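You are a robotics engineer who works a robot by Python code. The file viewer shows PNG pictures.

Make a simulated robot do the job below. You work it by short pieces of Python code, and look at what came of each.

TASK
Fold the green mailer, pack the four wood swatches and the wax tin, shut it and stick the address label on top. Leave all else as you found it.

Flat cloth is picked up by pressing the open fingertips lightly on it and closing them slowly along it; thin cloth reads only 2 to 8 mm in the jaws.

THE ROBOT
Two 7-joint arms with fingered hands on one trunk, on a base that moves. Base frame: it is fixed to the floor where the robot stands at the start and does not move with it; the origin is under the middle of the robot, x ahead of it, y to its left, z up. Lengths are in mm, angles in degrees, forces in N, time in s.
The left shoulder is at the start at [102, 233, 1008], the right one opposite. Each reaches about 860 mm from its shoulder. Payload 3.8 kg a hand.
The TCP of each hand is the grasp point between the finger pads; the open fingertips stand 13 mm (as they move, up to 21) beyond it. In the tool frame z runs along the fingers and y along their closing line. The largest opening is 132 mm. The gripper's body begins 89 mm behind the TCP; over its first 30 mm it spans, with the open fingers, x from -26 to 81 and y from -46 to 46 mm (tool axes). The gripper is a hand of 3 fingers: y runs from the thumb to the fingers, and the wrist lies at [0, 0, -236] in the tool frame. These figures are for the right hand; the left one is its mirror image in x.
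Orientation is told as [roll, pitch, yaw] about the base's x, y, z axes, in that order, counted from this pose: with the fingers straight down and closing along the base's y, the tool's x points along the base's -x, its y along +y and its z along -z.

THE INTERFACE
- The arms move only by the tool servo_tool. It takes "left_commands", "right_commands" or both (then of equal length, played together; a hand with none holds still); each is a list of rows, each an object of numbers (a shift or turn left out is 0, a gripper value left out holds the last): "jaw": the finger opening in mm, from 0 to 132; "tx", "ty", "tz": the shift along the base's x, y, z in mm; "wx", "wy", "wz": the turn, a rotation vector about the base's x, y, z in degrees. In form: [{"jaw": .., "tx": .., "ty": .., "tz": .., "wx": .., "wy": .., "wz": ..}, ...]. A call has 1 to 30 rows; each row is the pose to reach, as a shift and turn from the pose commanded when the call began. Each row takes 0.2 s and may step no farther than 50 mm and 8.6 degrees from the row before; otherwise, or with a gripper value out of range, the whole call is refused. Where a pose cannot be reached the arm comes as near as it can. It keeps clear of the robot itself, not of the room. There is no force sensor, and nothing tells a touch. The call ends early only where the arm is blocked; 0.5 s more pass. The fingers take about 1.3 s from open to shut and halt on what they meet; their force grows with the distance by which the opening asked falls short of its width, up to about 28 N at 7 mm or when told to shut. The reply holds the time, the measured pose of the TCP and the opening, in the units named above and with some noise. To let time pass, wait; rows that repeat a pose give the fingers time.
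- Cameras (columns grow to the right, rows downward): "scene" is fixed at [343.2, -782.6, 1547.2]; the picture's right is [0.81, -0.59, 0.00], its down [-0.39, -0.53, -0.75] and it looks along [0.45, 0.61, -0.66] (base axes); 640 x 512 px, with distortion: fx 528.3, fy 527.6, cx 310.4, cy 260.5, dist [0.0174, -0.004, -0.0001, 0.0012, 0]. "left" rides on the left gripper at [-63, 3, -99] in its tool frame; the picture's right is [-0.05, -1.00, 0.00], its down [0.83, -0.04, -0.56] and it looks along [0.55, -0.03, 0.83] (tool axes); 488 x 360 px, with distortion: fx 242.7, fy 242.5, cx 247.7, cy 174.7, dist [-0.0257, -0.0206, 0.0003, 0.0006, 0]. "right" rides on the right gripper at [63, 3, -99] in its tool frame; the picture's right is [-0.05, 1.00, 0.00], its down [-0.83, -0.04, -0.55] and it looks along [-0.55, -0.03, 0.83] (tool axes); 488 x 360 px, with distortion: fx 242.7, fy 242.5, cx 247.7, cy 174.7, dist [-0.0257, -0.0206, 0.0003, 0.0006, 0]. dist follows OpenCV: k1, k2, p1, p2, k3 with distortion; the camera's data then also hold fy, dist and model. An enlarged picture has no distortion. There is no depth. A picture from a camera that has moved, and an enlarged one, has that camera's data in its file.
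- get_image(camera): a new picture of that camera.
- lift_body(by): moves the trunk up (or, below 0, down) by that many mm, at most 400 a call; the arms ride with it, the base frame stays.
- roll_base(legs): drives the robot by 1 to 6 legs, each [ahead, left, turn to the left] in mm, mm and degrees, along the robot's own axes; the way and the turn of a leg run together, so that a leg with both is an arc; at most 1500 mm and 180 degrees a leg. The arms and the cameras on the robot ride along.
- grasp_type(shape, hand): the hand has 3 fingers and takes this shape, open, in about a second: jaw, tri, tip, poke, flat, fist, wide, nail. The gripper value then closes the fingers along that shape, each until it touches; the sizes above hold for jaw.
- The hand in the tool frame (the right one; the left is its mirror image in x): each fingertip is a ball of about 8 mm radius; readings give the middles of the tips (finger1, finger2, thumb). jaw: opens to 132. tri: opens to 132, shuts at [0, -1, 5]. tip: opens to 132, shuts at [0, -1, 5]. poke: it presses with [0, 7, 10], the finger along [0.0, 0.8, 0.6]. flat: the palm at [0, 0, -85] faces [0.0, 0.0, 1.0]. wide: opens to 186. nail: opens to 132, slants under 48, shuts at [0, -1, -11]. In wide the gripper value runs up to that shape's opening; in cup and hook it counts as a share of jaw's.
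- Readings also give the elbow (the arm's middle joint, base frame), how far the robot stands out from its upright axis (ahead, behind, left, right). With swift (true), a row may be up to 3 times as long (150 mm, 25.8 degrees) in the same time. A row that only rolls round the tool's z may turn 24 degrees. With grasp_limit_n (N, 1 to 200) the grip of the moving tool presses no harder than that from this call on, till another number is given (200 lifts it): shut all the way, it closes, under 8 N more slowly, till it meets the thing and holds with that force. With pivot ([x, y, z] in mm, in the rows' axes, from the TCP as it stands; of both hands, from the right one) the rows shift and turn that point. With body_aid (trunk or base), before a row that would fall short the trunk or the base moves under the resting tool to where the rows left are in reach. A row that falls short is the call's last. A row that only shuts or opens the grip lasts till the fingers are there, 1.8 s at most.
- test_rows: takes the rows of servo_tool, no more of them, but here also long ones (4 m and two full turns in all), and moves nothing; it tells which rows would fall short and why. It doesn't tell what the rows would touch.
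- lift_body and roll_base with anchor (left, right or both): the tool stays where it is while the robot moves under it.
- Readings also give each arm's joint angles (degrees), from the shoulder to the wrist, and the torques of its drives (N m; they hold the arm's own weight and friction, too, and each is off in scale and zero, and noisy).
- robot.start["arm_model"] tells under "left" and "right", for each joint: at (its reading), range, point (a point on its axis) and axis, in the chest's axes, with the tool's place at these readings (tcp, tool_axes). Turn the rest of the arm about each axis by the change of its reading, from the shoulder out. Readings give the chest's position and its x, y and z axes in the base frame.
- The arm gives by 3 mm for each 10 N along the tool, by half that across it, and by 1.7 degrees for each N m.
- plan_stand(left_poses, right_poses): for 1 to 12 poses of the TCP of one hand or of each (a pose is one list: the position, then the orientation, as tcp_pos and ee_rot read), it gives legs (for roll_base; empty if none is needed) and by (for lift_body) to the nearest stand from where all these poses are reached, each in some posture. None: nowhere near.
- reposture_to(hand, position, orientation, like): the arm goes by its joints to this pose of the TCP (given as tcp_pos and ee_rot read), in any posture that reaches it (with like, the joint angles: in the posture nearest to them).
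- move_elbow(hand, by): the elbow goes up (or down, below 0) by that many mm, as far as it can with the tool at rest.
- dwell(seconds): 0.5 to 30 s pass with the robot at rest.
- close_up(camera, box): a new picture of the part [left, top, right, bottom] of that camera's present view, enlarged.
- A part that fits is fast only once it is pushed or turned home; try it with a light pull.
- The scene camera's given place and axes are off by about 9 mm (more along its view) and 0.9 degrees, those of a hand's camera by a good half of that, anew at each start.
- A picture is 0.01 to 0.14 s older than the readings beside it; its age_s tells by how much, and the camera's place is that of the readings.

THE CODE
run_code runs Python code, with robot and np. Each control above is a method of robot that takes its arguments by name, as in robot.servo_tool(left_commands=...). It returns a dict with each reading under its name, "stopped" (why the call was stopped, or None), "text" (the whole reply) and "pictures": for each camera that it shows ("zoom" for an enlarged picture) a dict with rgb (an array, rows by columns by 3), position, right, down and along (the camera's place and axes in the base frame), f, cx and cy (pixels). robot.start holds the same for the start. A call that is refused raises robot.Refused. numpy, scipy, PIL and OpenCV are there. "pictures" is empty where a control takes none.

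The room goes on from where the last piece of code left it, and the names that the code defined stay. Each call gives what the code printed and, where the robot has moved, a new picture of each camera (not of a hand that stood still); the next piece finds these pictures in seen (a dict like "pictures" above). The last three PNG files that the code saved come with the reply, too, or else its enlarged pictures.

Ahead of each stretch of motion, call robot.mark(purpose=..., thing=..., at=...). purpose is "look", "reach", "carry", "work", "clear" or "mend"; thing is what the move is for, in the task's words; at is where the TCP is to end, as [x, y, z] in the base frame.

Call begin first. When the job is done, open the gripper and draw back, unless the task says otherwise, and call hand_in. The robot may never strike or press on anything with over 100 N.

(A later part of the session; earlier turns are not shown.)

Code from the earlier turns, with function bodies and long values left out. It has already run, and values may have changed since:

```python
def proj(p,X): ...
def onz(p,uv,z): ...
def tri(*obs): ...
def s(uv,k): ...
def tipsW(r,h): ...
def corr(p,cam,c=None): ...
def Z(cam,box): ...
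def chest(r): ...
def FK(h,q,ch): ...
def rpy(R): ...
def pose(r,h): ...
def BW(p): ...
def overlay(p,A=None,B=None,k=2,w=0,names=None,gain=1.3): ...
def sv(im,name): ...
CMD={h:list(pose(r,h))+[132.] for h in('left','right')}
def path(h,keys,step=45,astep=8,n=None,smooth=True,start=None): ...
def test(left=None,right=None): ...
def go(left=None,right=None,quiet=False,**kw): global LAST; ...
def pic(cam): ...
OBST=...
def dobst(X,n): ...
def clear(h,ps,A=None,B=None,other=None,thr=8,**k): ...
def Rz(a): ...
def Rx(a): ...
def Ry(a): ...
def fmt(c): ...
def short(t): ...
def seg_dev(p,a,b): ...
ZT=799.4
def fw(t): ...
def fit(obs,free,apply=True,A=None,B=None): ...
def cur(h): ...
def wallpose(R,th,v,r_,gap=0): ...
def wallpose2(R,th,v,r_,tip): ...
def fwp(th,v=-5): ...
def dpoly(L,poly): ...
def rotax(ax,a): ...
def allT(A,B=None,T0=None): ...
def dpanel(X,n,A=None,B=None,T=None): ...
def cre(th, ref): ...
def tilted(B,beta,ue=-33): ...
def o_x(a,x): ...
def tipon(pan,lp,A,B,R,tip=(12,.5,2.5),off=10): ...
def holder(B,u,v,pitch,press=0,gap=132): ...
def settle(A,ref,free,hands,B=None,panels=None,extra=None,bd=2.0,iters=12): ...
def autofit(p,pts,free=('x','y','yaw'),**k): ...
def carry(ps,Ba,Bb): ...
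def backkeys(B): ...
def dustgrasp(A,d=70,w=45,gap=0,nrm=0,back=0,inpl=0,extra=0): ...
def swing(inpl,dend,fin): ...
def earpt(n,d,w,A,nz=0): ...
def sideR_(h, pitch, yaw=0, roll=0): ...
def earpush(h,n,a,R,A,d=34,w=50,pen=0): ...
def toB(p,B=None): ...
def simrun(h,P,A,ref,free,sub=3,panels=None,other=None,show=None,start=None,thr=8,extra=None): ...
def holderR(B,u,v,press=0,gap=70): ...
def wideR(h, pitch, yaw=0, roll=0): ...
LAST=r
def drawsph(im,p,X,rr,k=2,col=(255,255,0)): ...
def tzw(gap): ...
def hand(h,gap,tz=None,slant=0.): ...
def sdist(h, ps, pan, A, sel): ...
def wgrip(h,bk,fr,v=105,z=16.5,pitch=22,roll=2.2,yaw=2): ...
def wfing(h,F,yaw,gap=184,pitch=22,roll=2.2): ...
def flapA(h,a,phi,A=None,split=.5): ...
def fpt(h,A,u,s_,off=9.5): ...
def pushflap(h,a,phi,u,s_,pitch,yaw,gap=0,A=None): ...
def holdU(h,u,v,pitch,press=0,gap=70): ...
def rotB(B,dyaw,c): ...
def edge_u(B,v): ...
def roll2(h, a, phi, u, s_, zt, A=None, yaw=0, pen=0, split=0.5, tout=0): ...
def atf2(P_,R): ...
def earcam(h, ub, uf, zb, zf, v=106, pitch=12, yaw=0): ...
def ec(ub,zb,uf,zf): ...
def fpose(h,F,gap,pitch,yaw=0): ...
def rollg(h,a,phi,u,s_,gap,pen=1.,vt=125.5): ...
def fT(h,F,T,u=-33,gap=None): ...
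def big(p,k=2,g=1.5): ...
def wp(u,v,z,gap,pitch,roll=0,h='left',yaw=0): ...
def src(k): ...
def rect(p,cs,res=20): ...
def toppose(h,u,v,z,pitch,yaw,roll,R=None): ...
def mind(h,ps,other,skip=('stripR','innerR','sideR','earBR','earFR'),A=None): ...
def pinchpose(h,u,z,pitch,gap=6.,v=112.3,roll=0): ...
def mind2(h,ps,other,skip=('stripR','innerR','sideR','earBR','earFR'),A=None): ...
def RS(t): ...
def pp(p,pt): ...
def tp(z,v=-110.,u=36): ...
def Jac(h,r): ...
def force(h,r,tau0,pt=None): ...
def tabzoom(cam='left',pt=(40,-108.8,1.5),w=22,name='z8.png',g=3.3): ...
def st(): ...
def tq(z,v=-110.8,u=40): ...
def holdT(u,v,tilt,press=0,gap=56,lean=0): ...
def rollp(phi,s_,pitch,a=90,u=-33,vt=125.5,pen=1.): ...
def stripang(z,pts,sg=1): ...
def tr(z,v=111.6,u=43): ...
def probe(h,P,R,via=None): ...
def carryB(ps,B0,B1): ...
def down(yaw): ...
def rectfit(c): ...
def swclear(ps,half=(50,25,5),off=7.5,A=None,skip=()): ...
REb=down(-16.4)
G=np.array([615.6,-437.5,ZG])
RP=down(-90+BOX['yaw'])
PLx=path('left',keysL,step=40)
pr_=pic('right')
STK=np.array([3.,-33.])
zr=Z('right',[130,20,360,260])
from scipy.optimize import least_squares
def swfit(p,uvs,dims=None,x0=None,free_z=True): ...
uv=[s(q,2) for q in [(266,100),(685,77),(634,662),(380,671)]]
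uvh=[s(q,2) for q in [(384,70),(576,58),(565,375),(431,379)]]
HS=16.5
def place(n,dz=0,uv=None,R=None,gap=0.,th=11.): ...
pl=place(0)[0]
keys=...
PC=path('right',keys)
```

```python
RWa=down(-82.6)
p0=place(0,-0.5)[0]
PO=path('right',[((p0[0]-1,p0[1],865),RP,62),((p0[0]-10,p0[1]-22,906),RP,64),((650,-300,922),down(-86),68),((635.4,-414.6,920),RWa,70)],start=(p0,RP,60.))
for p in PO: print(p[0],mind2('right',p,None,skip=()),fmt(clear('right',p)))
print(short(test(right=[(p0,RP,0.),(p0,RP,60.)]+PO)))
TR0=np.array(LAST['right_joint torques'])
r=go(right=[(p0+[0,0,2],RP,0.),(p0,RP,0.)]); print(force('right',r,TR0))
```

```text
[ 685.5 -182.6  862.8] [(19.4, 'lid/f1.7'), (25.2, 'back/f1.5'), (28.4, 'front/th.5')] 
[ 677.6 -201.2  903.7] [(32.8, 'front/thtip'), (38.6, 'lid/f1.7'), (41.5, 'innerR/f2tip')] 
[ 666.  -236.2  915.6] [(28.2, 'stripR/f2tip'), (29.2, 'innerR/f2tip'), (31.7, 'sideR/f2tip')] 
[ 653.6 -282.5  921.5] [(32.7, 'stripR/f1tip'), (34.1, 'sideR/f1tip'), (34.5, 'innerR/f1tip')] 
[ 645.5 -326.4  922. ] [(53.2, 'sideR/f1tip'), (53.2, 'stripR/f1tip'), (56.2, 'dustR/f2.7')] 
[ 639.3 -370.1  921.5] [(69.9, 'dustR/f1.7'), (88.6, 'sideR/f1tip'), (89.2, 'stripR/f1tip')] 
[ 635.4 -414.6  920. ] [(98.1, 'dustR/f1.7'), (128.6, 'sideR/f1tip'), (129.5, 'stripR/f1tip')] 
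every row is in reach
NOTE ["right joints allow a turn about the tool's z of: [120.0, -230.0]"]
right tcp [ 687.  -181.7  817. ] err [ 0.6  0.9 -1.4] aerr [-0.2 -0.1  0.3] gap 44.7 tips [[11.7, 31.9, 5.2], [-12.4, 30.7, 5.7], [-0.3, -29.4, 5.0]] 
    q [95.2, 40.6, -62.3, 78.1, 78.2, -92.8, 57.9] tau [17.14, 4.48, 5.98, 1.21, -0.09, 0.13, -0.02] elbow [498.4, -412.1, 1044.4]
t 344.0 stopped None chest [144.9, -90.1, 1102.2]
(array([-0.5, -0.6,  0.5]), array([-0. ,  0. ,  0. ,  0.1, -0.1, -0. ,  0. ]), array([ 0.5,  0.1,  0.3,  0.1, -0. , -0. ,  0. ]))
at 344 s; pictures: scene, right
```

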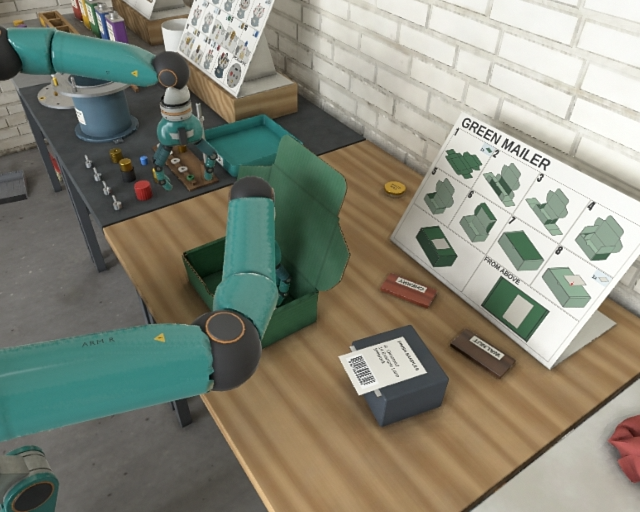

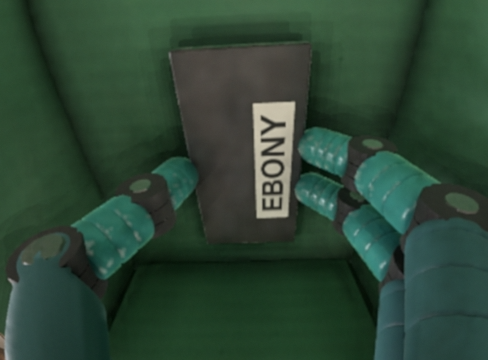

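```python
robot.mark(purpose='clear',thing='ebony wood swatch',at=[635.4,-414.6,920])
r=go(right=[(p0,RP,60.)]+PO)
```

```text
NOTE ["right joints allow a turn about the tool's z of: [140.0, -200.0]"]
right tcp [ 635.  -415.8  919.2] err [-0.4 -1.2 -0.8] aerr [ 0.1 -0.2 -0.1] gap 69.1 tips [[12.1, 42.7, 4.7], [-12.2, 42.4, 5.0], [-0.4, -43.7, 4.8]] 
    q [87.4, 77.7, -49.7, 96.5, 91.9, -98.6, 32.6] tau [12.97, 7.06, 6.22, -0.1, -0.07, -0.04, 0.03] elbow [391.3, -580.4, 1106.9]
t 346.9 stopped None chest [145.6, -89.0, 1098.2]
at 347 s; pictures: scene, right
```

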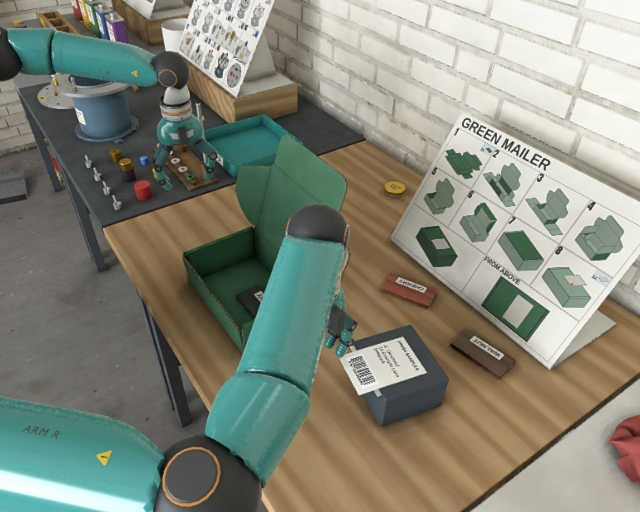

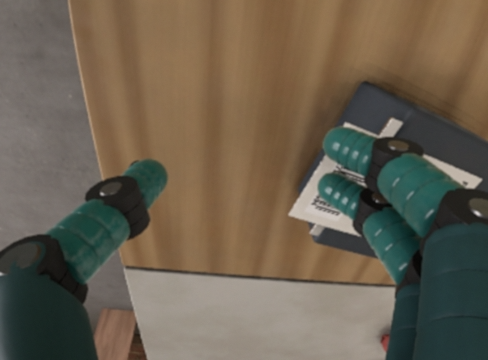

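```python
worst=[]
for d in [np.array([70,-92,0.])*t for t in np.linspace(0,1,6)]+[np.array([70+240*t,-92,0.]) for t in np.linspace(0,1,13)]:
    L=(CMD['left'][0]+d,CMD['left'][1],74.); R_=(CMD['right'][0]+d,CMD['right'][1],70.)
    print(d[:2],mind2('left',L,None,skip=())[:1],fmt(clear('left',L)),'|',mind2('right',R_,None,skip=())[:1],fmt(clear('right',R_)))
```

```text
[ 0. -0.] [(116.9, 'dustL/backbox')]  | [(98.1, 'dustR/f1.7')] 
[ 14.  -18.4] [(95.3, 'dustL/backbox')]  | [(104.1, 'dustR/f1.7')] 
[ 28.  -36.8] [(74.4, 'dustL/backbox')]  | [(114.0, 'dustR/f1.7')] 
[ 42.  -55.2] [(55.1, 'dustL/backbox')]  | [(124.5, 'dustR/cam')] 
[ 56.  -73.6] [(39.0, 'dustL/backbox')]  | [(126.6, 'dustR/cam')] 
[ 70. -92.] [(26.6, 'dustL/backbox')]  | [(132.3, 'dustR/cam')] 
[ 70. -92.] [(26.6, 'dustL/backbox')]  | [(132.3, 'dustR/cam')] 
[ 90. -92.] [(33.4, 'dustL/backbox')]  | [(122.6, 'dustR/cam')] 
[110. -92.] [(46.5, 'dustL/backbox')]  | [(115.2, 'dustR/cam')] 
[130. -92.] [(61.5, 'dustL/backbox')]  | [(110.6, 'dustR/cam')] 
[150. -92.] [(75.7, 'dustL/f2.8')]  | [(108.6, 'dustR/cam')] 
[170. -92.] [(89.2, 'dustL/f2.7')]  | [(109.8, 'dustR/cam')] 
[190. -92.] [(104.1, 'dustL/f2.7')]  | [(114.0, 'dustR/cam')] 
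[210. -92.] [(117.7, 'tuck/backbox')]  | [(121.0, 'dustR/cam')] 
[230. -92.] [(131.7, 'tuck/backbox')]  | [(130.5, 'dustR/cam')] 
[250. -92.] [(146.7, 'tuck/body')]  | [(141.9, 'dustR/cam')] 
[270. -92.] [(160.9, 'tuck/body')]  | [(154.9, 'dustR/cam')] 
[290. -92.] [(176.0, 'tuck/body')]  | [(169.1, 'dustR/cam')] 
[310. -92.] [(192.0, 'tuck/body')]  | [(184.3, 'dustR/cam')]
at 347 s; pictures: none, as the robot has not moved
```

```python
robot.mark(purpose='reach',thing='walnut wood swatch',at=[945.4,-506.6,920])
r=robot.roll_base(legs=[[70,-92,0],[240,0,0]])
def resync(r):
    global LAST
    LAST=r
    for h in('left','right'):
        a,b=pose(r,h); CMD[h]=[a,b,CMD[h][2]]
CMD_before={h:list(CMD[h]) for h in CMD}
resync(r); print(r['text'])
```

```text
time: 350.0
left_tcp_pos: [1031.5, 66.3, 901.6]
left_ee_rot: [0.0, 0.2, 73.6]
left_finger_gap: 73.0
left_shape: wide
left_fingertips: [[-12.4, 45.0, 4.5], [12.0, 45.3, 5.5], [0.2, -43.9, 3.9]]
left_joint angles: [121.2, 60.7, -99.5, 72.7, -70.0, 78.9, 17.4]
left_joint torques: [17.18, 3.12, 6.47, -2.14, 0.01, -0.03, -0.04]
left_elbow: [770.7, 209.9, 1188.6]
right_tcp_pos: [941.5, -504.5, 919.2]
right_ee_rot: [0.1, 0.0, -82.7]
right_finger_gap: 69.4
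right_shape: jaw
right_fingertips: [[12.1, 42.7, 4.7], [-12.8, 43.4, 4.7], [-0.4, -43.7, 4.8]]
right_joint angles: [87.5, 77.6, -49.7, 96.6, 91.8, -98.7, 32.8]
right_joint torques: [12.65, 7.77, 6.49, -0.23, -0.02, 0.0, -0.03]
right_elbow: [699.2, -671.4, 1110.7]
trunk travel left (down, up): [-398.0, 83.0]
robot x, y, heading: [416.8, -181.0, 0.3]
stands out: [690.0, 280.0, 466.0, 561.0]
chest position: [450.4, -182.6, 1097.8]
chest axes: [[0.9132, 0.0024, -0.4076], [-0.0026, 1.0, 0.0], [0.4076, 0.0011, 0.9132]]
at 350 s; pictures: scene, right, left
```

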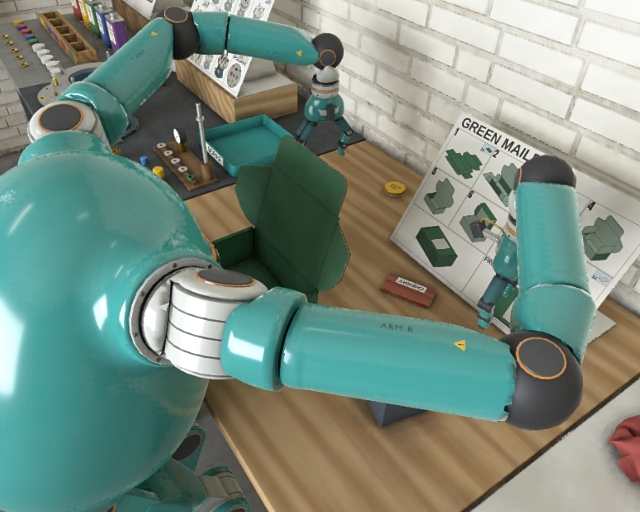

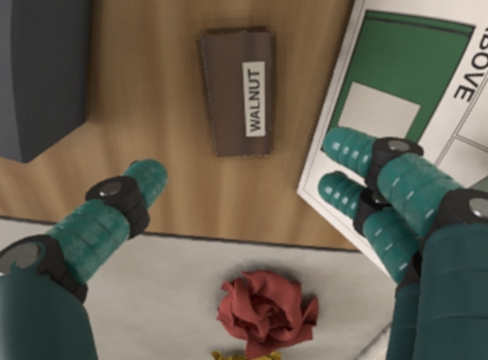

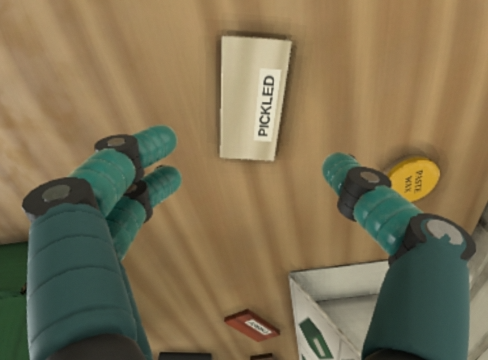

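```python
zw=Z('right',[140,15,340,165]); sv(big(zw,2,1.5),'a.png')
zp=Z('left',[155,20,355,170]); sv(big(zp,2,1.1),'b.png')
zt=Z('left',[360,135,470,216]); sv(big(zt,2,1.2),'c.png')
```

```text
at 350 s; pictures: a.png, b.png, c.png
```

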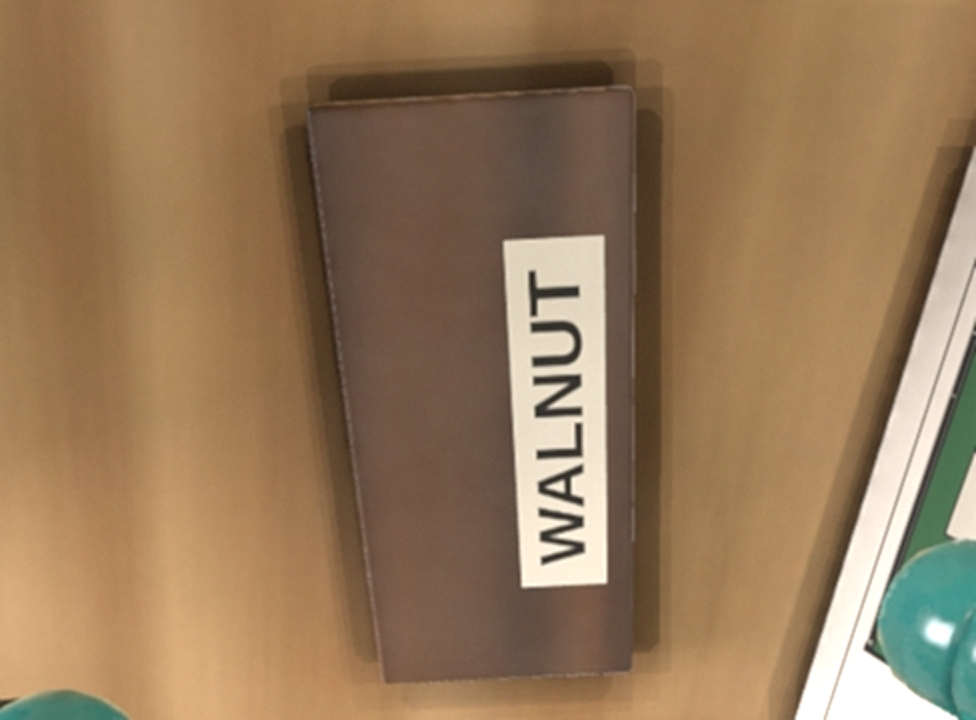

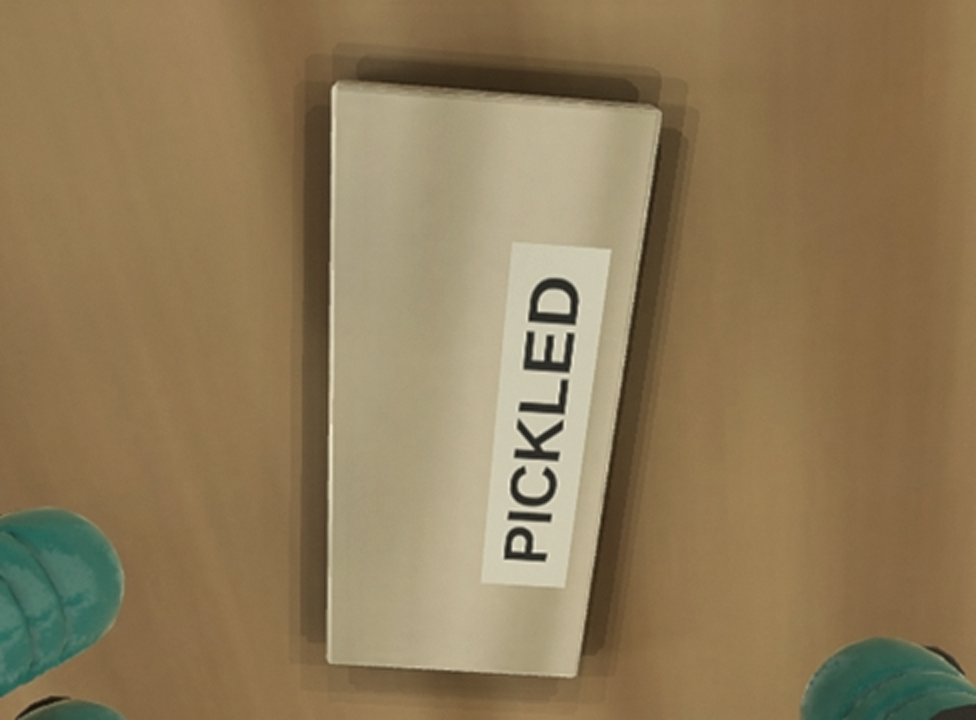

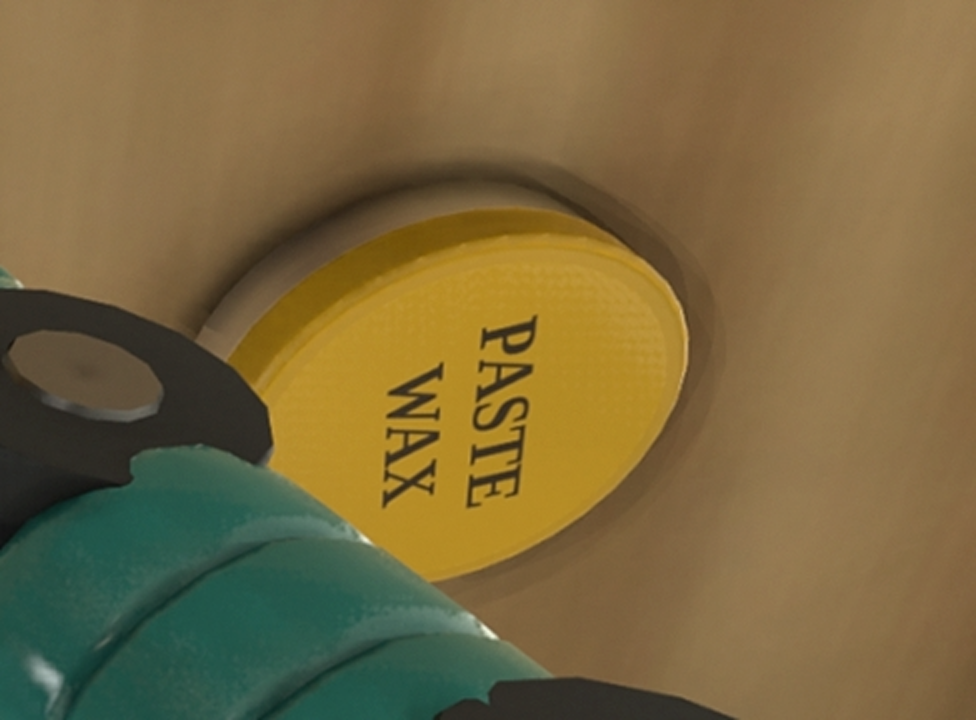

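```python
uw=[s(q,2) for q in [(308,109),(636,90),(632,671),(384,682)]]
up=[s(q,2) for q in [(332,88),(661,111),(577,677),(328,662)]]
for z_ in (ZT+10,ZT+12):
    cw=rectfit([onz(zw,q,z_) for q in uw]); cp=rectfit([onz(zp,q,z_) for q in up[::-1]])
def circ(P):
    P=np.array(P)[:,:2]; A=np.c_[2*P,np.ones(len(P))]; x=np.linalg.lstsq(A,(P**2).sum(1),rcond=None)[0]; R_=np.sqrt(x[2]+x[0]**2+x[1]**2); return x[:2],R_,np.abs(np.linalg.norm(P-x[:2],axis=1)-R_).max()
top=[(262,392),(320,325),(400,268),(480,241),(560,235),(630,252),(680,305),(688,360),(660,435),(600,500),(520,553),(440,581)]
bot=[(215,305),(270,252),(340,210),(410,186),(480,179),(540,192)]
for h_ in (15,18,20,22): print(h_,circ([onz(zt,s(q,2),ZT+h_) for q in top]))
print('bottom',circ([onz(zt,s(q,2),ZT) for q in bot]))
zs=Z('scene',[365,165,425,213]); sv(big(zs,2,1.1),'a.png')
```

```text
centre [ 938.2 -505.3  809.4] len 100.7 wid 50.2 yaw -83.0 -82.8
centre [1033.3   68.4  809.4] len 99.1 wid 49.5 yaw 72.9 -107.3
centre [ 938.2 -504.7  811.4] len 99.7 wid 49.7 yaw -83.0 -82.8
centre [1033.4   69.1  811.4] len 98.1 wid 49.0 yaw 72.9 -107.3
15 (array([1173.1,  -41.8]), np.float64(25.9016543943775), np.float64(0.6636023457140503))
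18 (array([1171.1,  -39. ]), np.float64(25.48984881395783), np.float64(0.6530518555603919))
20 (array([1169.7,  -37.1]), np.float64(25.21531176035415), np.float64(0.646018195484583))
22 (array([1168.3,  -35.3]), np.float64(24.94077470675456), np.float64(0.6389845354210699))
bottom (array([1173.5,  -43.1]), np.float64(25.82605962698697), np.float64(0.07534854851046546))
at 350 s; pictures: a.png
```

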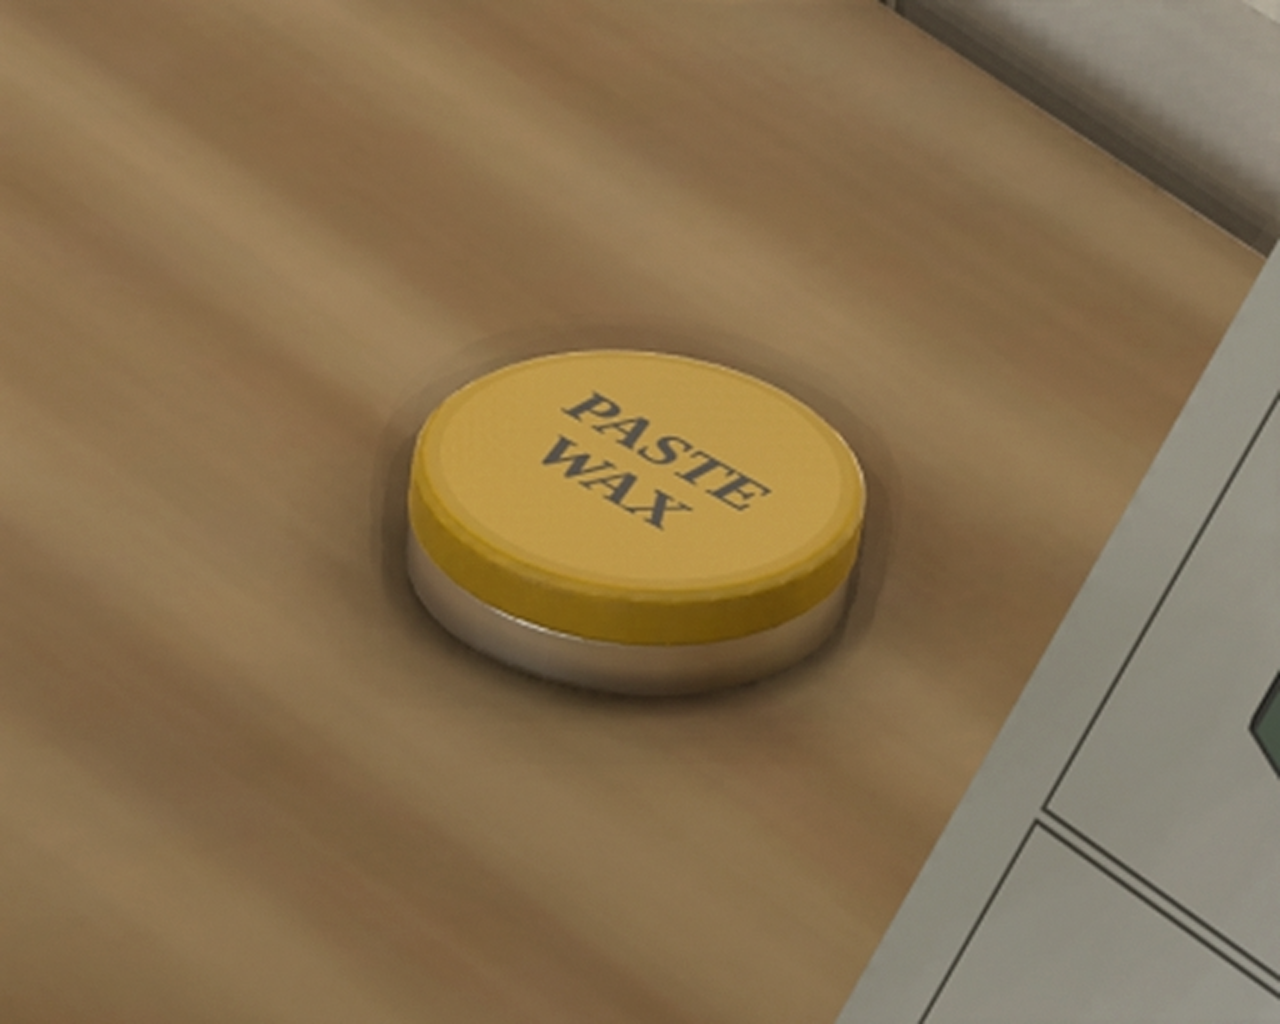

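```python
for h in('left','right'):
    p,R,pts,axs=FK(h,np.array(LAST[h+'_joint angles']),chest(LAST)); print(h,np.round(pts,0).tolist())
def shoulder(h):
    p,R,pts,axs=FK(h,np.array(LAST[h+'_joint angles']),chest(LAST)); return pts[1]
def wd(h,ps): return float(np.linalg.norm(ps[0]-236*ps[1][:,2]-shoulder(h)))
def show(h,P,gap=46.,skip=(),other=None,held=True):
    for i,p in enumerate(P):
        q=(p[0],p[1],gap if p[2]==0 else p[2])
        o=None if other is None else other[min(i,len(other)-1)]
        if o is not None and o[2]==0: o=(o[0],o[1],46.)
        print(i,np.round(p[0]),np.round(rpy(p[1])),'wd',round(wd(h,p)),swclear(q,off=11.,skip=skip)[:1] if held else '',mind2(h,q,o,skip=())[:2],fmt(clear(h,q)))
OBST['walnut']=((938,-505.3,804.3),(50,25,5),-83); OBST['pickled']=((1033.3,68.4,804.3),(50,25,5),72.9); OBST['tin']=((1173.3,-42.5,807),(26,26,7.5),0)
ZG=ZT+14.6
GW=np.array([937.6,-505.3,ZG]); RWa=down(-82.9)
GP=np.array([1033.3,68.2,ZG]); RPi=down(72.8)
def td(yaw,tilt): return Ry(tilt)@down(yaw)
print(td(-90,15)[:,2])
ow=OBST.pop('walnut'); op=OBST.pop('pickled')
pl1=place(1)[0]
keys=[(GW+[-6,0,50],RWa,0),((880,-497,925),td(-84,2),0),((760,-470,950),td(-86,8),0),((688,-380,955),td(-88,16),0),((668,-280,940),td(-90,15),0),((pl1[0]-3,pl1[1]-8,900),td(-91.5,3),0),((pl1[0],pl1[1],865),RP,0),(place(1,8)[0],RP,0)]
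PCW=path('right',keys,start=(GW,RWa,0.))
show('right',PCW)
DW=path('right',[(GW+[0,0,40],RWa,72.),(GW+[0,0,5],RWa,70.)])+[(GW,RWa,70.)]
print(short(test(right=DW+PCW)))
```

```text
left [[468.0, -9.0, 1090.0], [496.0, 51.0, 1110.0], [573.0, 104.0, 1135.0], [770.0, 206.0, 1185.0], [865.0, 176.0, 1177.0], [1030.0, 65.0, 1138.0], [1030.0, 65.0, 1083.0]]
right [[469.0, -356.0, 1090.0], [495.0, -420.0, 1098.0], [549.0, -500.0, 1100.0], [697.0, -673.0, 1108.0], [788.0, -635.0, 1123.0], [941.0, -506.0, 1154.0], [941.0, -506.0, 1099.0]]
[-0.3  0.  -1. ]
0 [ 933. -505.  857.] [  0.   0. -83.] wd 446 [(42, 'table')] [(172.0, 'dustR/cam'), (203.8, 'lid/cam')] 
1 [ 915. -503.  895.] [ -1.   0. -83.] wd 433 [(52, 'disp')] [(157.7, 'dustR/cam'), (188.8, 'lid/cam')] 
2 [ 883. -497.  924.] [ -2.   0. -84.] wd 407 [(36, 'disp')] [(137.5, 'dustR/cam'), (170.1, 'tuck/cam')] 
3 [ 845. -491.  936.] [ -4.   0. -85.] wd 379 [(43, 'disp')] [(117.7, 'dustR/cam'), (154.9, 'tuck/cam')] 
4 [ 800. -483.  945.] [ -6.   0. -85.] wd 345 [(48, 'disp')] [(100.2, 'dustR/cam'), (144.3, 'lid/cam')] 
5 [ 761. -470.  950.] [ -8.   1. -86.] wd 314 [(51, 'label')] [(90.3, 'dustR/cam'), (137.0, 'lid/cam')] 
6 [ 729. -446.  953.] [-11.   1. -87.] wd 292 [(53, 'label')] [(78.9, 'dustR/cam'), (123.4, 'lid/cam')] 
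7 [ 702. -409.  955.] [-14.   1. -88.] wd 276 [(54, 'label')] [(67.8, 'dustR/f1.7'), (105.8, 'lid/cam')] 
8 [ 685. -371.  955.] [-16.   0. -88.] wd 272 [(53, 'label')] [(38.6, 'dustR/f1.7'), (93.0, 'lid/cam')] 
9 [ 674. -329.  950.] [-15.   0. -89.] wd 270 [(54, 'label')] [(28.5, 'dustR/f1.7'), (71.1, 'lid/f1.7')] 
10 [ 668. -287.  942.] [-15.   0. -90.] wd 278 [(44, 'stripR')] [(35.0, 'dustR/f2.7'), (45.7, 'stripR/f1tip')] 
11 [ 672. -243.  930.] [-11.  -0. -91.] wd 289 [(34, 'stripR')] [(35.5, 'stripR/f2tip'), (36.9, 'innerR/f2tip')] 
12 [ 680. -202.  912.] [ -6.  -0. -91.] wd 304 [(19, 'stripR')] [(37.7, 'lid/f2.7'), (43.7, 'innerR/f2tip')] 
13 [ 686. -184.  881.] [ -1.  -0. -92.] wd 306 [(23, 'innerR')] [(27.8, 'lid/f2.7'), (36.8, 'back/f2.1')] 
14 [ 686. -183.  838.] [  0.   0. -92.] wd 305 [(20, 'base')] [(14.9, 'back/f1.7'), (14.9, 'lid/f1.7')] 
every row is in reach
at 350 s; pictures: scene
```

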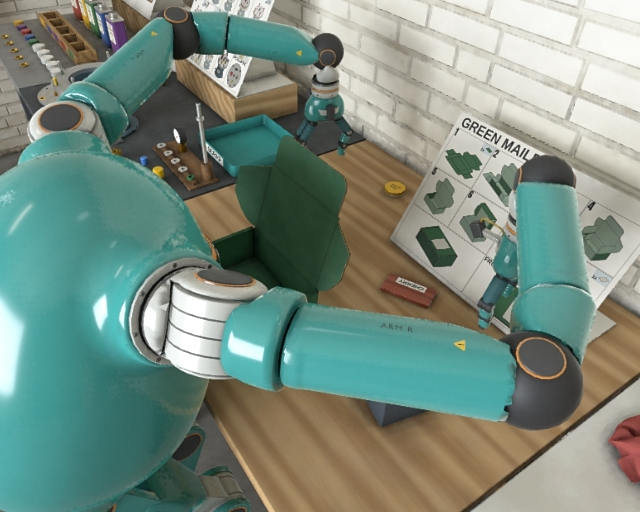

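```python
print(test(right=DW+PCW))
def elbows(h,ps,sw,S=None):
    S=shoulder(h) if S is None else S; Wr=ps[0]-236*ps[1][:,2]; a,b=324.,300.
    d=np.linalg.norm(Wr-S); n=(Wr-S)/d; x=(a*a-b*b+d*d)/(2*d); rad=np.sqrt(max(a*a-x*x,0))
    o=np.cross(n,[0,0,1.]); o/=np.linalg.norm(o); o*=(1 if h=='right' else -1); u_=np.cross(o,n)*(1 if h=='right' else -1)
    return S+n*x+rad*(np.cos(np.radians(sw))*o+np.sin(np.radians(sw))*u_),Wr,S
def armclear(h,ps,sw,A=None,S=None):
    E,Wr,S=elbows(h,ps,sw,S); X=np.vstack([np.linspace(E,Wr,14),np.linspace(S,E,10)]); rr=np.r_[np.linspace(55,42,14),np.full(10,58)]
    out=[(round(float((dpanel(X,n,A,None)-rr).min())),n) for n in ('lid','tuck','dustL','dustR')]+[(round(float((dobst(X,n)-rr).min())),n) for n in ('card','rod','disp')]
    return min(out),np.round(E)
for h in('left','right'): print(h,[ (sw,elbows(h,cur(h),sw)[0].round().tolist()) for sw in(-10,0,10,20)],LAST[h+'_elbow'])
for i in (9,11,12,13,14):
    print(i,[(sw,)+armclear('right',PCW[i],sw) for sw in(-20,-10,0,10,20)])
print([(sw,)+armclear('right',place(1),sw) for sw in(-20,-10,0,10,20)])
```

```text
every row is in reach
right fingertips at the last pose, as now bent (base frame): [[729.0, -173.0, 833.0], [729.0, -197.0, 833.0], [643.0, -182.0, 834.0]]
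left [(-10, [775.0, 216.0, 1097.0]), (0, [773.0, 219.0, 1124.0]), (10, [772.0, 216.0, 1152.0]), (20, [771.0, 209.0, 1179.0])] [770.7, 209.9, 1188.6]
right [(-10, [700.0, -671.0, 1092.0]), (0, [695.0, -673.0, 1129.0]), (10, [691.0, -669.0, 1165.0]), (20, [688.0, -659.0, 1201.0])] [699.2, -671.4, 1110.7]
9 [(-20, (119, 'tuck'), array([ 760., -602., 1054.])), (-10, (119, 'tuck'), array([ 751., -619., 1100.])), (0, (119, 'tuck'), array([ 739., -628., 1146.])), (10, (119, 'tuck'), array([ 724., -629., 1193.])), (20, (119, 'tuck'), array([ 707., -622., 1238.]))]
11 [(-20, (78, 'tuck'), array([ 803., -505., 1044.])), (-10, (86, 'tuck'), array([ 803., -521., 1089.])), (0, (93, 'tuck'), array([ 797., -531., 1136.])), (10, (98, 'tuck'), array([ 787., -534., 1183.])), (20, (99, 'tuck'), array([ 771., -531., 1228.]))]
12 [(-20, (49, 'dustR'), array([ 811., -459., 1035.])), (-10, (63, 'tuck'), array([ 815., -473., 1080.])), (0, (74, 'tuck'), array([ 812., -481., 1127.])), (10, (85, 'tuck'), array([ 804., -484., 1173.])), (20, (94, 'tuck'), array([ 790., -481., 1218.]))]
13 [(-20, (22, 'dustR'), array([ 808., -442., 1017.])), (-10, (49, 'dustR'), array([ 816., -452., 1062.])), (0, (57, 'tuck'), array([ 817., -456., 1109.])), (10, (68, 'tuck'), array([ 812., -456., 1156.])), (20, (80, 'tuck'), array([ 801., -450., 1202.]))]
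14 [(-20, (-1, 'dustR'), array([ 800., -448.,  992.])), (-10, (21, 'dustR'), array([ 812., -453., 1037.])), (0, (44, 'dustR'), array([ 818., -452., 1084.])), (10, (51, 'tuck'), array([ 817., -447., 1131.])), (20, (59, 'tuck'), array([ 809., -436., 1177.]))]
[(-20, (-3, 'dustR'), array([ 798., -450.,  987.])), (-10, (16, 'dustR'), array([ 811., -453., 1033.])), (0, (38, 'dustR'), array([ 817., -452., 1080.])), (10, (48, 'tuck'), array([ 817., -446., 1126.])), (20, (55, 'tuck'), array([ 811., -434., 1172.]))]
at 350 s; pictures: scene
```

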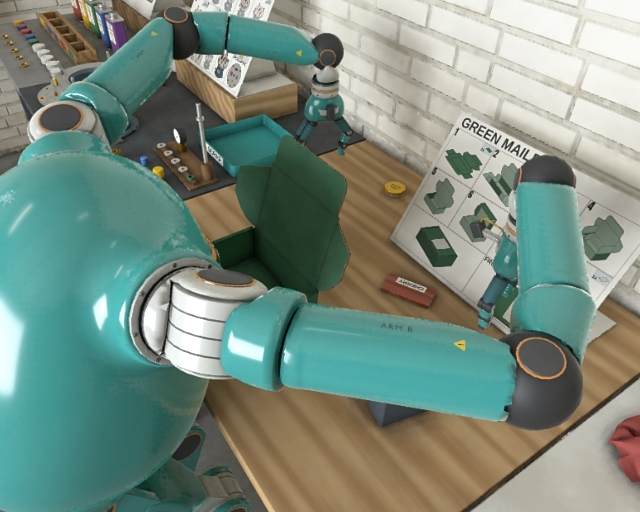

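```python
RPL=down(88.2); pl2=place(2)[0]
keysL=[(GP+[-6,2,50],RPi,0),((930,88,915),td(77,2),0),((790,100,950),td(82,8),0),((690,65,968),td(86,17),0),((652,-20,968),td(88,20),0),((655,-100,950),td(88.2,14),0),((pl2[0]-4,pl2[1]+10,912),td(88.2,3),0),((pl2[0],pl2[1],880),RPL,0),(place(2,8)[0],RPL,0)]
PCP=path('left',keysL,start=(GP,RPi,0.))
show('left',PCP)
DP=path('left',[(GP+[0,0,40],RPi,72.),(GP+[0,0,5],RPi,70.)])+[(GP,RPi,70.)]
print(short(test(left=DP+PCP)))
for i in range(6,len(PCP)): print(i,[(sw,armclear('left',PCP[i],sw)[0]) for sw in(-10,0,10,20)])
```

```text
0 [1029.   70.  859.] [ 0.  0. 73.] wd 533 [(44, 'table')] [(191.2, 'tuck/wrist'), (199.9, 'lid/body')] 
1 [1007.   75.  885.] [ 1.  0. 74.] wd 514 [(69, 'table')] [(179.6, 'tuck/body'), (185.3, 'lid/body')] 
2 [962.  83. 904.] [ 1.  0. 76.] wd 474 [(88, 'table')] [(151.6, 'tuck/backbox'), (155.8, 'dustL/f2.8')] 
3 [918.  89. 919.] [ 2.  1. 77.] wd 437 [(102, 'table')] [(122.2, 'dustL/f2.8'), (128.4, 'tuck/backbox')] 
4 [877.  94. 931.] [ 4.  1. 79.] wd 405 [(99, 'dustL')] [(96.2, 'dustL/f2.7'), (115.9, 'tuck/backbox')] 
5 [834.  98. 941.] [ 6.  1. 80.] wd 372 [(67, 'dustL')] [(82.0, 'dustL/f2.8'), (111.6, 'tuck/backbox')] 
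6 [792. 100. 950.] [ 8.  1. 82.] wd 340 [(50, 'dustL')] [(78.6, 'dustL/f2.1'), (111.5, 'tuck/backbox')] 
7 [747.  93. 959.] [11.  1. 84.] wd 312 [(37, 'dustL')] [(74.6, 'dustL/backbox'), (113.6, 'lid/backbox')] 
8 [705.  76. 967.] [15.  1. 85.] wd 285 [(36, 'dustL')] [(57.2, 'dustL/th.7'), (113.0, 'lid/body')] 
9 [678.  51. 968.] [18.  1. 87.] wd 267 [(56, 'dustL')] [(41.9, 'dustL/th.7'), (104.6, 'lid/th.7')] 
10 [657.   9. 968.] [19.  1. 88.] wd 255 [(70, 'stripL')] [(34.5, 'dustL/th.7'), (79.4, 'stripL/thtip')] 
11 [652. -35. 967.] [19.  1. 88.] wd 261 [(68, 'stripL')] [(52.5, 'dustL/th.7'), (68.1, 'stripL/thtip')] 
12 [654. -78. 957.] [16.  1. 88.] wd 267 [(59, 'stripL')] [(69.9, 'stripL/thtip'), (70.4, 'innerL/thtip')] 
13 [ 659. -120.  943.] [11.  0. 88.] wd 278 [(56, 'innerL')] [(64.7, 'front/f1tip'), (64.9, 'lid/th.7')] 
14 [ 676. -159.  925.] [ 6.  0. 88.] wd 298 [(57, 'front')] [(46.7, 'lid/th.7'), (53.9, 'front/f1tip')] 
15 [ 686. -181.  893.] [ 1.  0. 88.] wd 303 [(26, 'innerR')] [(31.6, 'lid/th.7'), (39.0, 'back/thtip')] 
16 [ 686. -183.  849.] [ 0.  0. 88.] wd 303 [(24, 'innerR')] [(18.3, 'lid/th.7'), (20.0, 'back/th.7')] 
every row is in reach
6 [(-10, (108, 'rod')), (0, (132, 'rod')), (10, (153, 'rod')), (20, (154, 'tuck'))]
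7 [(-10, (123, 'rod')), (0, (147, 'rod')), (10, (156, 'tuck')), (20, (156, 'tuck'))]
8 [(-10, (132, 'rod')), (0, (153, 'tuck')), (10, (153, 'tuck')), (20, (153, 'tuck'))]
9 [(-10, (125, 'rod')), (0, (143, 'tuck')), (10, (143, 'tuck')), (20, (143, 'tuck'))]
10 [(-10, (90, 'rod')), (0, (128, 'tuck')), (10, (128, 'tuck')), (20, (128, 'tuck'))]
11 [(-10, (63, 'rod')), (0, (110, 'rod')), (10, (117, 'tuck')), (20, (117, 'tuck'))]
12 [(-10, (58, 'rod')), (0, (98, 'rod')), (10, (115, 'tuck')), (20, (116, 'tuck'))]
13 [(-10, (79, 'tuck')), (0, (93, 'tuck')), (10, (106, 'tuck')), (20, (116, 'tuck'))]
14 [(-10, (50, 'tuck')), (0, (68, 'tuck')), (10, (86, 'tuck')), (20, (103, 'tuck'))]
15 [(-10, (29, 'tuck')), (0, (45, 'tuck')), (10, (63, 'tuck')), (20, (82, 'tuck'))]
16 [(-10, (11, 'dustL')), (0, (28, 'tuck')), (10, (41, 'tuck')), (20, (57, 'tuck'))]
at 350 s; pictures: scene
```

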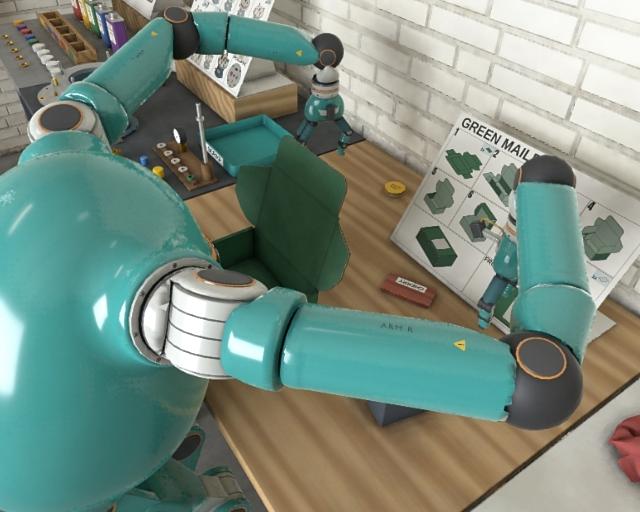

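```python
GW[2]=GP[2]=812.8
DW=path('right',[(GW+[0,0,45],RWa,72.),(GW+[0,0,5],RWa,70.)],n=3)+[(GW,RWa,70.)]
DP=path('left',[(GP+[0,0,45],RPi,70.),(GP+[0,0,5],RPi,70.)],n=3)+[(GP,RPi,70.)]
for p in DW+DP: print(p[0],p[2])
TR0=np.array(LAST['right_joint torques']); TL0=np.array(LAST['left_joint torques'])
robot.mark(purpose='reach',thing='walnut and pickled wood swatches',at=[float(x) for x in GW])
r=go(left=DP+[DP[-1]]+[(GP,RPi,0.)]*2,right=DW+[DW[-1]]+[(GW,RWa,0.)]*2,grasp_limit_n=14)
print(force('right',r,TR0)[0],force('left',r,TL0)[0]); print(tipsW(r,'right'),tipsW(r,'left'))
```

```text
[ 938.6 -505.1  885.4] 71.10006708406424
[ 937.6 -505.3  851.6] 71.6921489380341
[ 937.6 -505.3  817.8] 70.0
[ 937.6 -505.3  812.8] 70.0
[1033.    67.9  873.7] 71.45117873721621
[1033.3   68.2  845.8] 70.0
[1033.3   68.2  817.8] 70.0
[1033.3   68.2  812.8] 70.0
NOTE ["left joints allow a turn about the tool's z of: [190.0, -160.0]", "right joints allow a turn about the tool's z of: [140.0, -200.0]"]
left tcp [1032.6   67.7  816.7] err [-0.7 -0.5  3.9] aerr [-0.1 -0.1  0.3] gap 44.6 tips [[-11.7, 29.1, 5.1], [12.2, 29.9, 4.7], [0.1, -31.7, 4.1]] 
    q [112.7, 57.6, -100.3, 71.3, -73.6, 70.5, 17.1] tau [16.34, 3.71, 5.57, -1.4, 0.04, -0.08, -0.02] elbow [784.1, 202.9, 1144.3]
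right tcp [ 936.9 -503.7  814.2] err [-0.7  1.6  1.4] aerr [ 0.1 -0.4  0.3] gap 46.7 tips [[12.2, 29.0, 4.8], [-12.5, 29.0, 5.4], [-0.4, -33.0, 3.2]] 
    q [76.7, 74.8, -52.5, 97.8, 84.1, -87.3, 33.1] tau [9.37, 8.1, 4.72, 0.92, 0.07, 0.02, 0.01] elbow [690.5, -676.3, 1066.1]
t 353.1 stopped None chest [449.9, -181.2, 1098.9]
[3.9 1.1 3.3] [ 1.8 -0.9  0.5]
[[ 964.1 -487.9  809.6]
 [ 967.3 -512.4  809. ]
 [ 904.2 -508.3  810.8]] [[1008.2   87.3  811.5]
 [1000.5   64.7  812. ]
 [1062.9   58.4  812.7]]
at 353 s; pictures: scene, right, left
```

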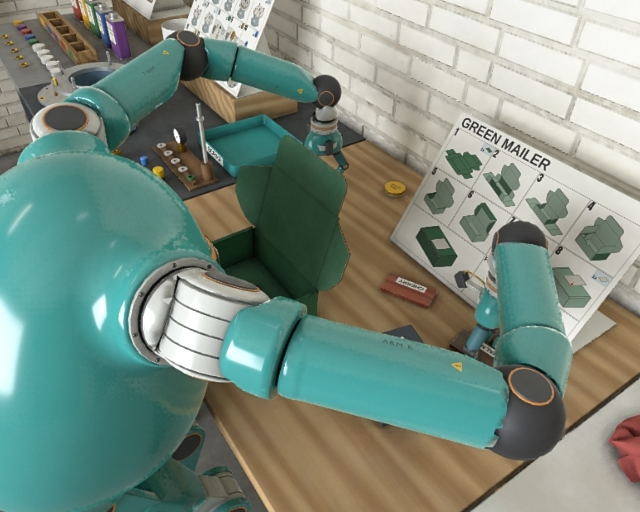

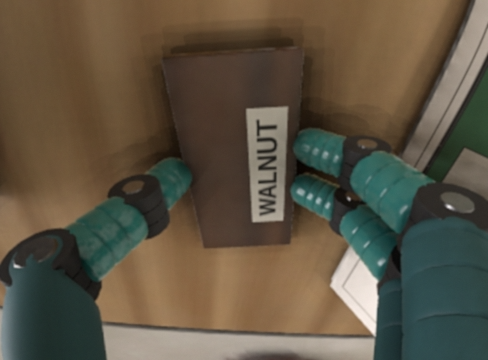

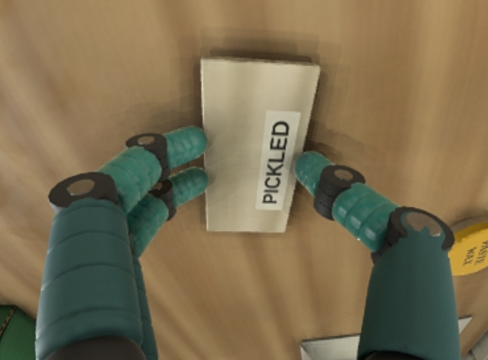

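```python
zl=Z('left',[140,30,380,250]); sv(big(zl,2,1.15),'a.png')
zr=Z('right',[120,25,360,260]); sv(big(zr,2,1.4),'b.png')
```

```text
at 353 s; pictures: a.png, b.png
```

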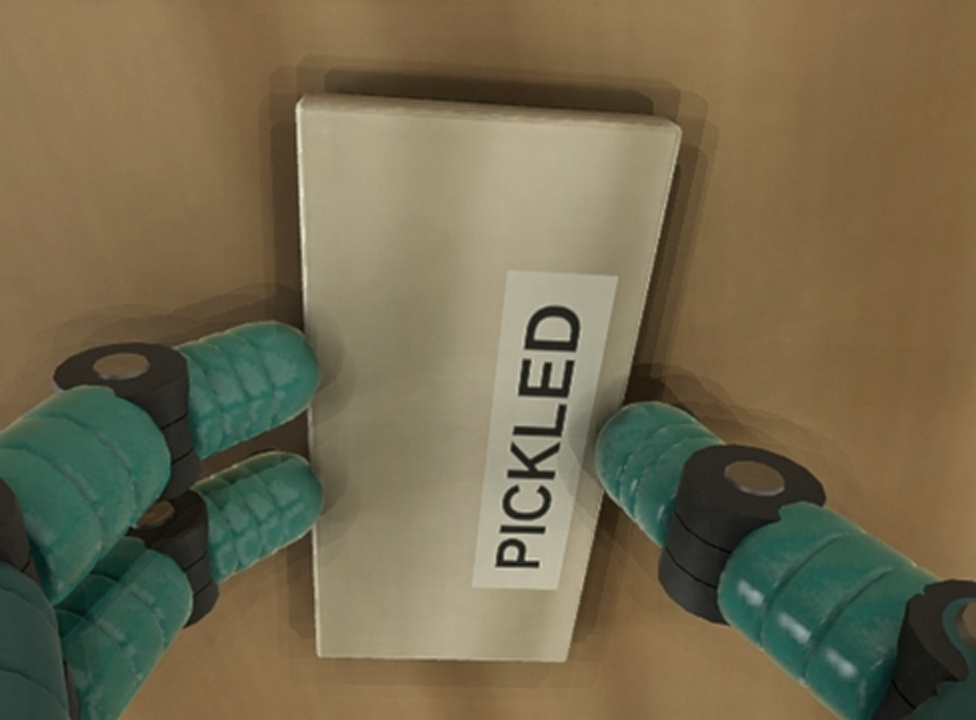

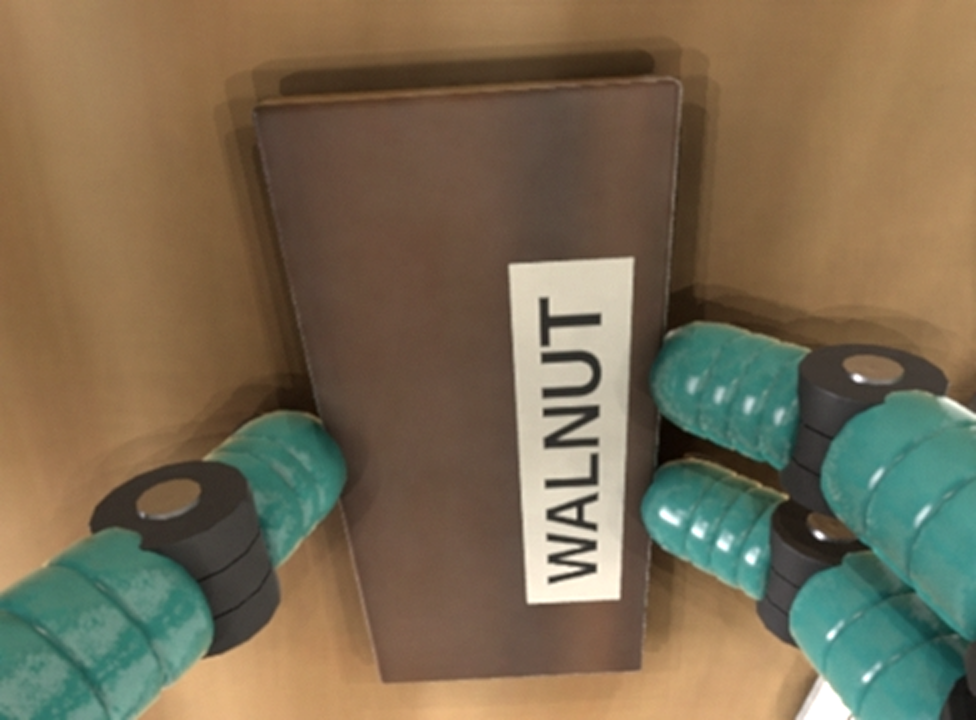

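```python
xl=swfit(zl,[s(q,2) for q in [(318,657),(566,661),(682,132),(298,106)]],(100,50),[1033,68,809,73,0,0])
xl2=swfit(zl,[s(q,2) for q in [(566,661),(318,657),(298,106),(682,132)]],(100,50),[1033,68,809,73,0,0])
xr=swfit(zr,[s(q,2) for q in [(256,109),(683,80),(641,668),(383,682)]],(100,50),[937,-505,809,-83,0,0])
print(tipsW(LAST,'left')[:,2],tipsW(LAST,'right')[:,2])
```

```text
x [1033.5   67.5  810.2   72.4    0.6  181.2] res 0.09
x [1033.5   67.5  810.2   72.4    0.6    1.2] res 0.09
x [ 937.4 -505.2  811.1  -82.8   -0.6   -1.1] res 0.91
[811.5 812.  812.7] [809.6 809.  810.8]
at 353 s; pictures: none, as the robot has not moved
```

```python
keys=[(GW+[-6,0,50],RWa,0),((880,-497,925),td(-84,2),0),((760,-470,950),td(-86,8),0),((690,-380,955),td(-88,16),0),((669,-280,942),td(-90,15),0),((pl1[0]-5,pl1[1]-18,915),td(-91.3,4),0),((pl1[0],pl1[1],890),RP,0)]
PCW=path('right',keys)
show('right',PCW[-4:])
robot.mark(purpose='carry',thing='walnut wood swatch',at=[float(x) for x in pl1])
r=go(right=PCW)
sv(overlay(corr(r['pictures']['right'],'right') if 'right' in r['pictures'] else pic('right'),k=2,gain=1.6),'a.png')
```

```text
0 [ 669. -290.  944.] [-15.   0. -90.] wd 281 [(47, 'stripR')] [(33.8, 'dustR/f2.7'), (48.5, 'stripR/f1tip')] 
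1 [ 672. -248.  935.] [-11.  -0. -90.] wd 290 [(39, 'stripR')] [(39.9, 'stripR/f2tip'), (41.4, 'innerR/f2tip')] 
2 [ 680. -209.  920.] [ -5.  -0. -91.] wd 302 [(26, 'stripR')] [(40.7, 'lid/f2.7'), (44.1, 'innerR/f2tip')] 
3 [ 686. -183.  890.] [  0.   0. -92.] wd 307 [(25, 'innerR')] [(31.1, 'lid/f1.7'), (37.5, 'back/f1tip')] 
NOTE ["right joints allow a turn about the tool's z of: [50.0, -80.0]"]
right tcp [ 687.4 -181.   890.1] err [1.  1.6 0.1] aerr [-0.2 -0.2 -0.2] gap 46.2 tips [[12.2, 29.0, 4.8], [-12.5, 29.0, 5.4], [-0.4, -33.0, 3.2]] 
    q [109.3, 34.4, -69.1, 133.0, 92.5, -93.8, 124.1] tau [12.53, 3.68, 5.86, 0.09, -0.12, 0.15, -0.07] elbow [820.8, -448.6, 1105.4]
t 356.5 stopped None chest [450.4, -182.1, 1099.5]
at 357 s; pictures: scene, right, left, a.png
```

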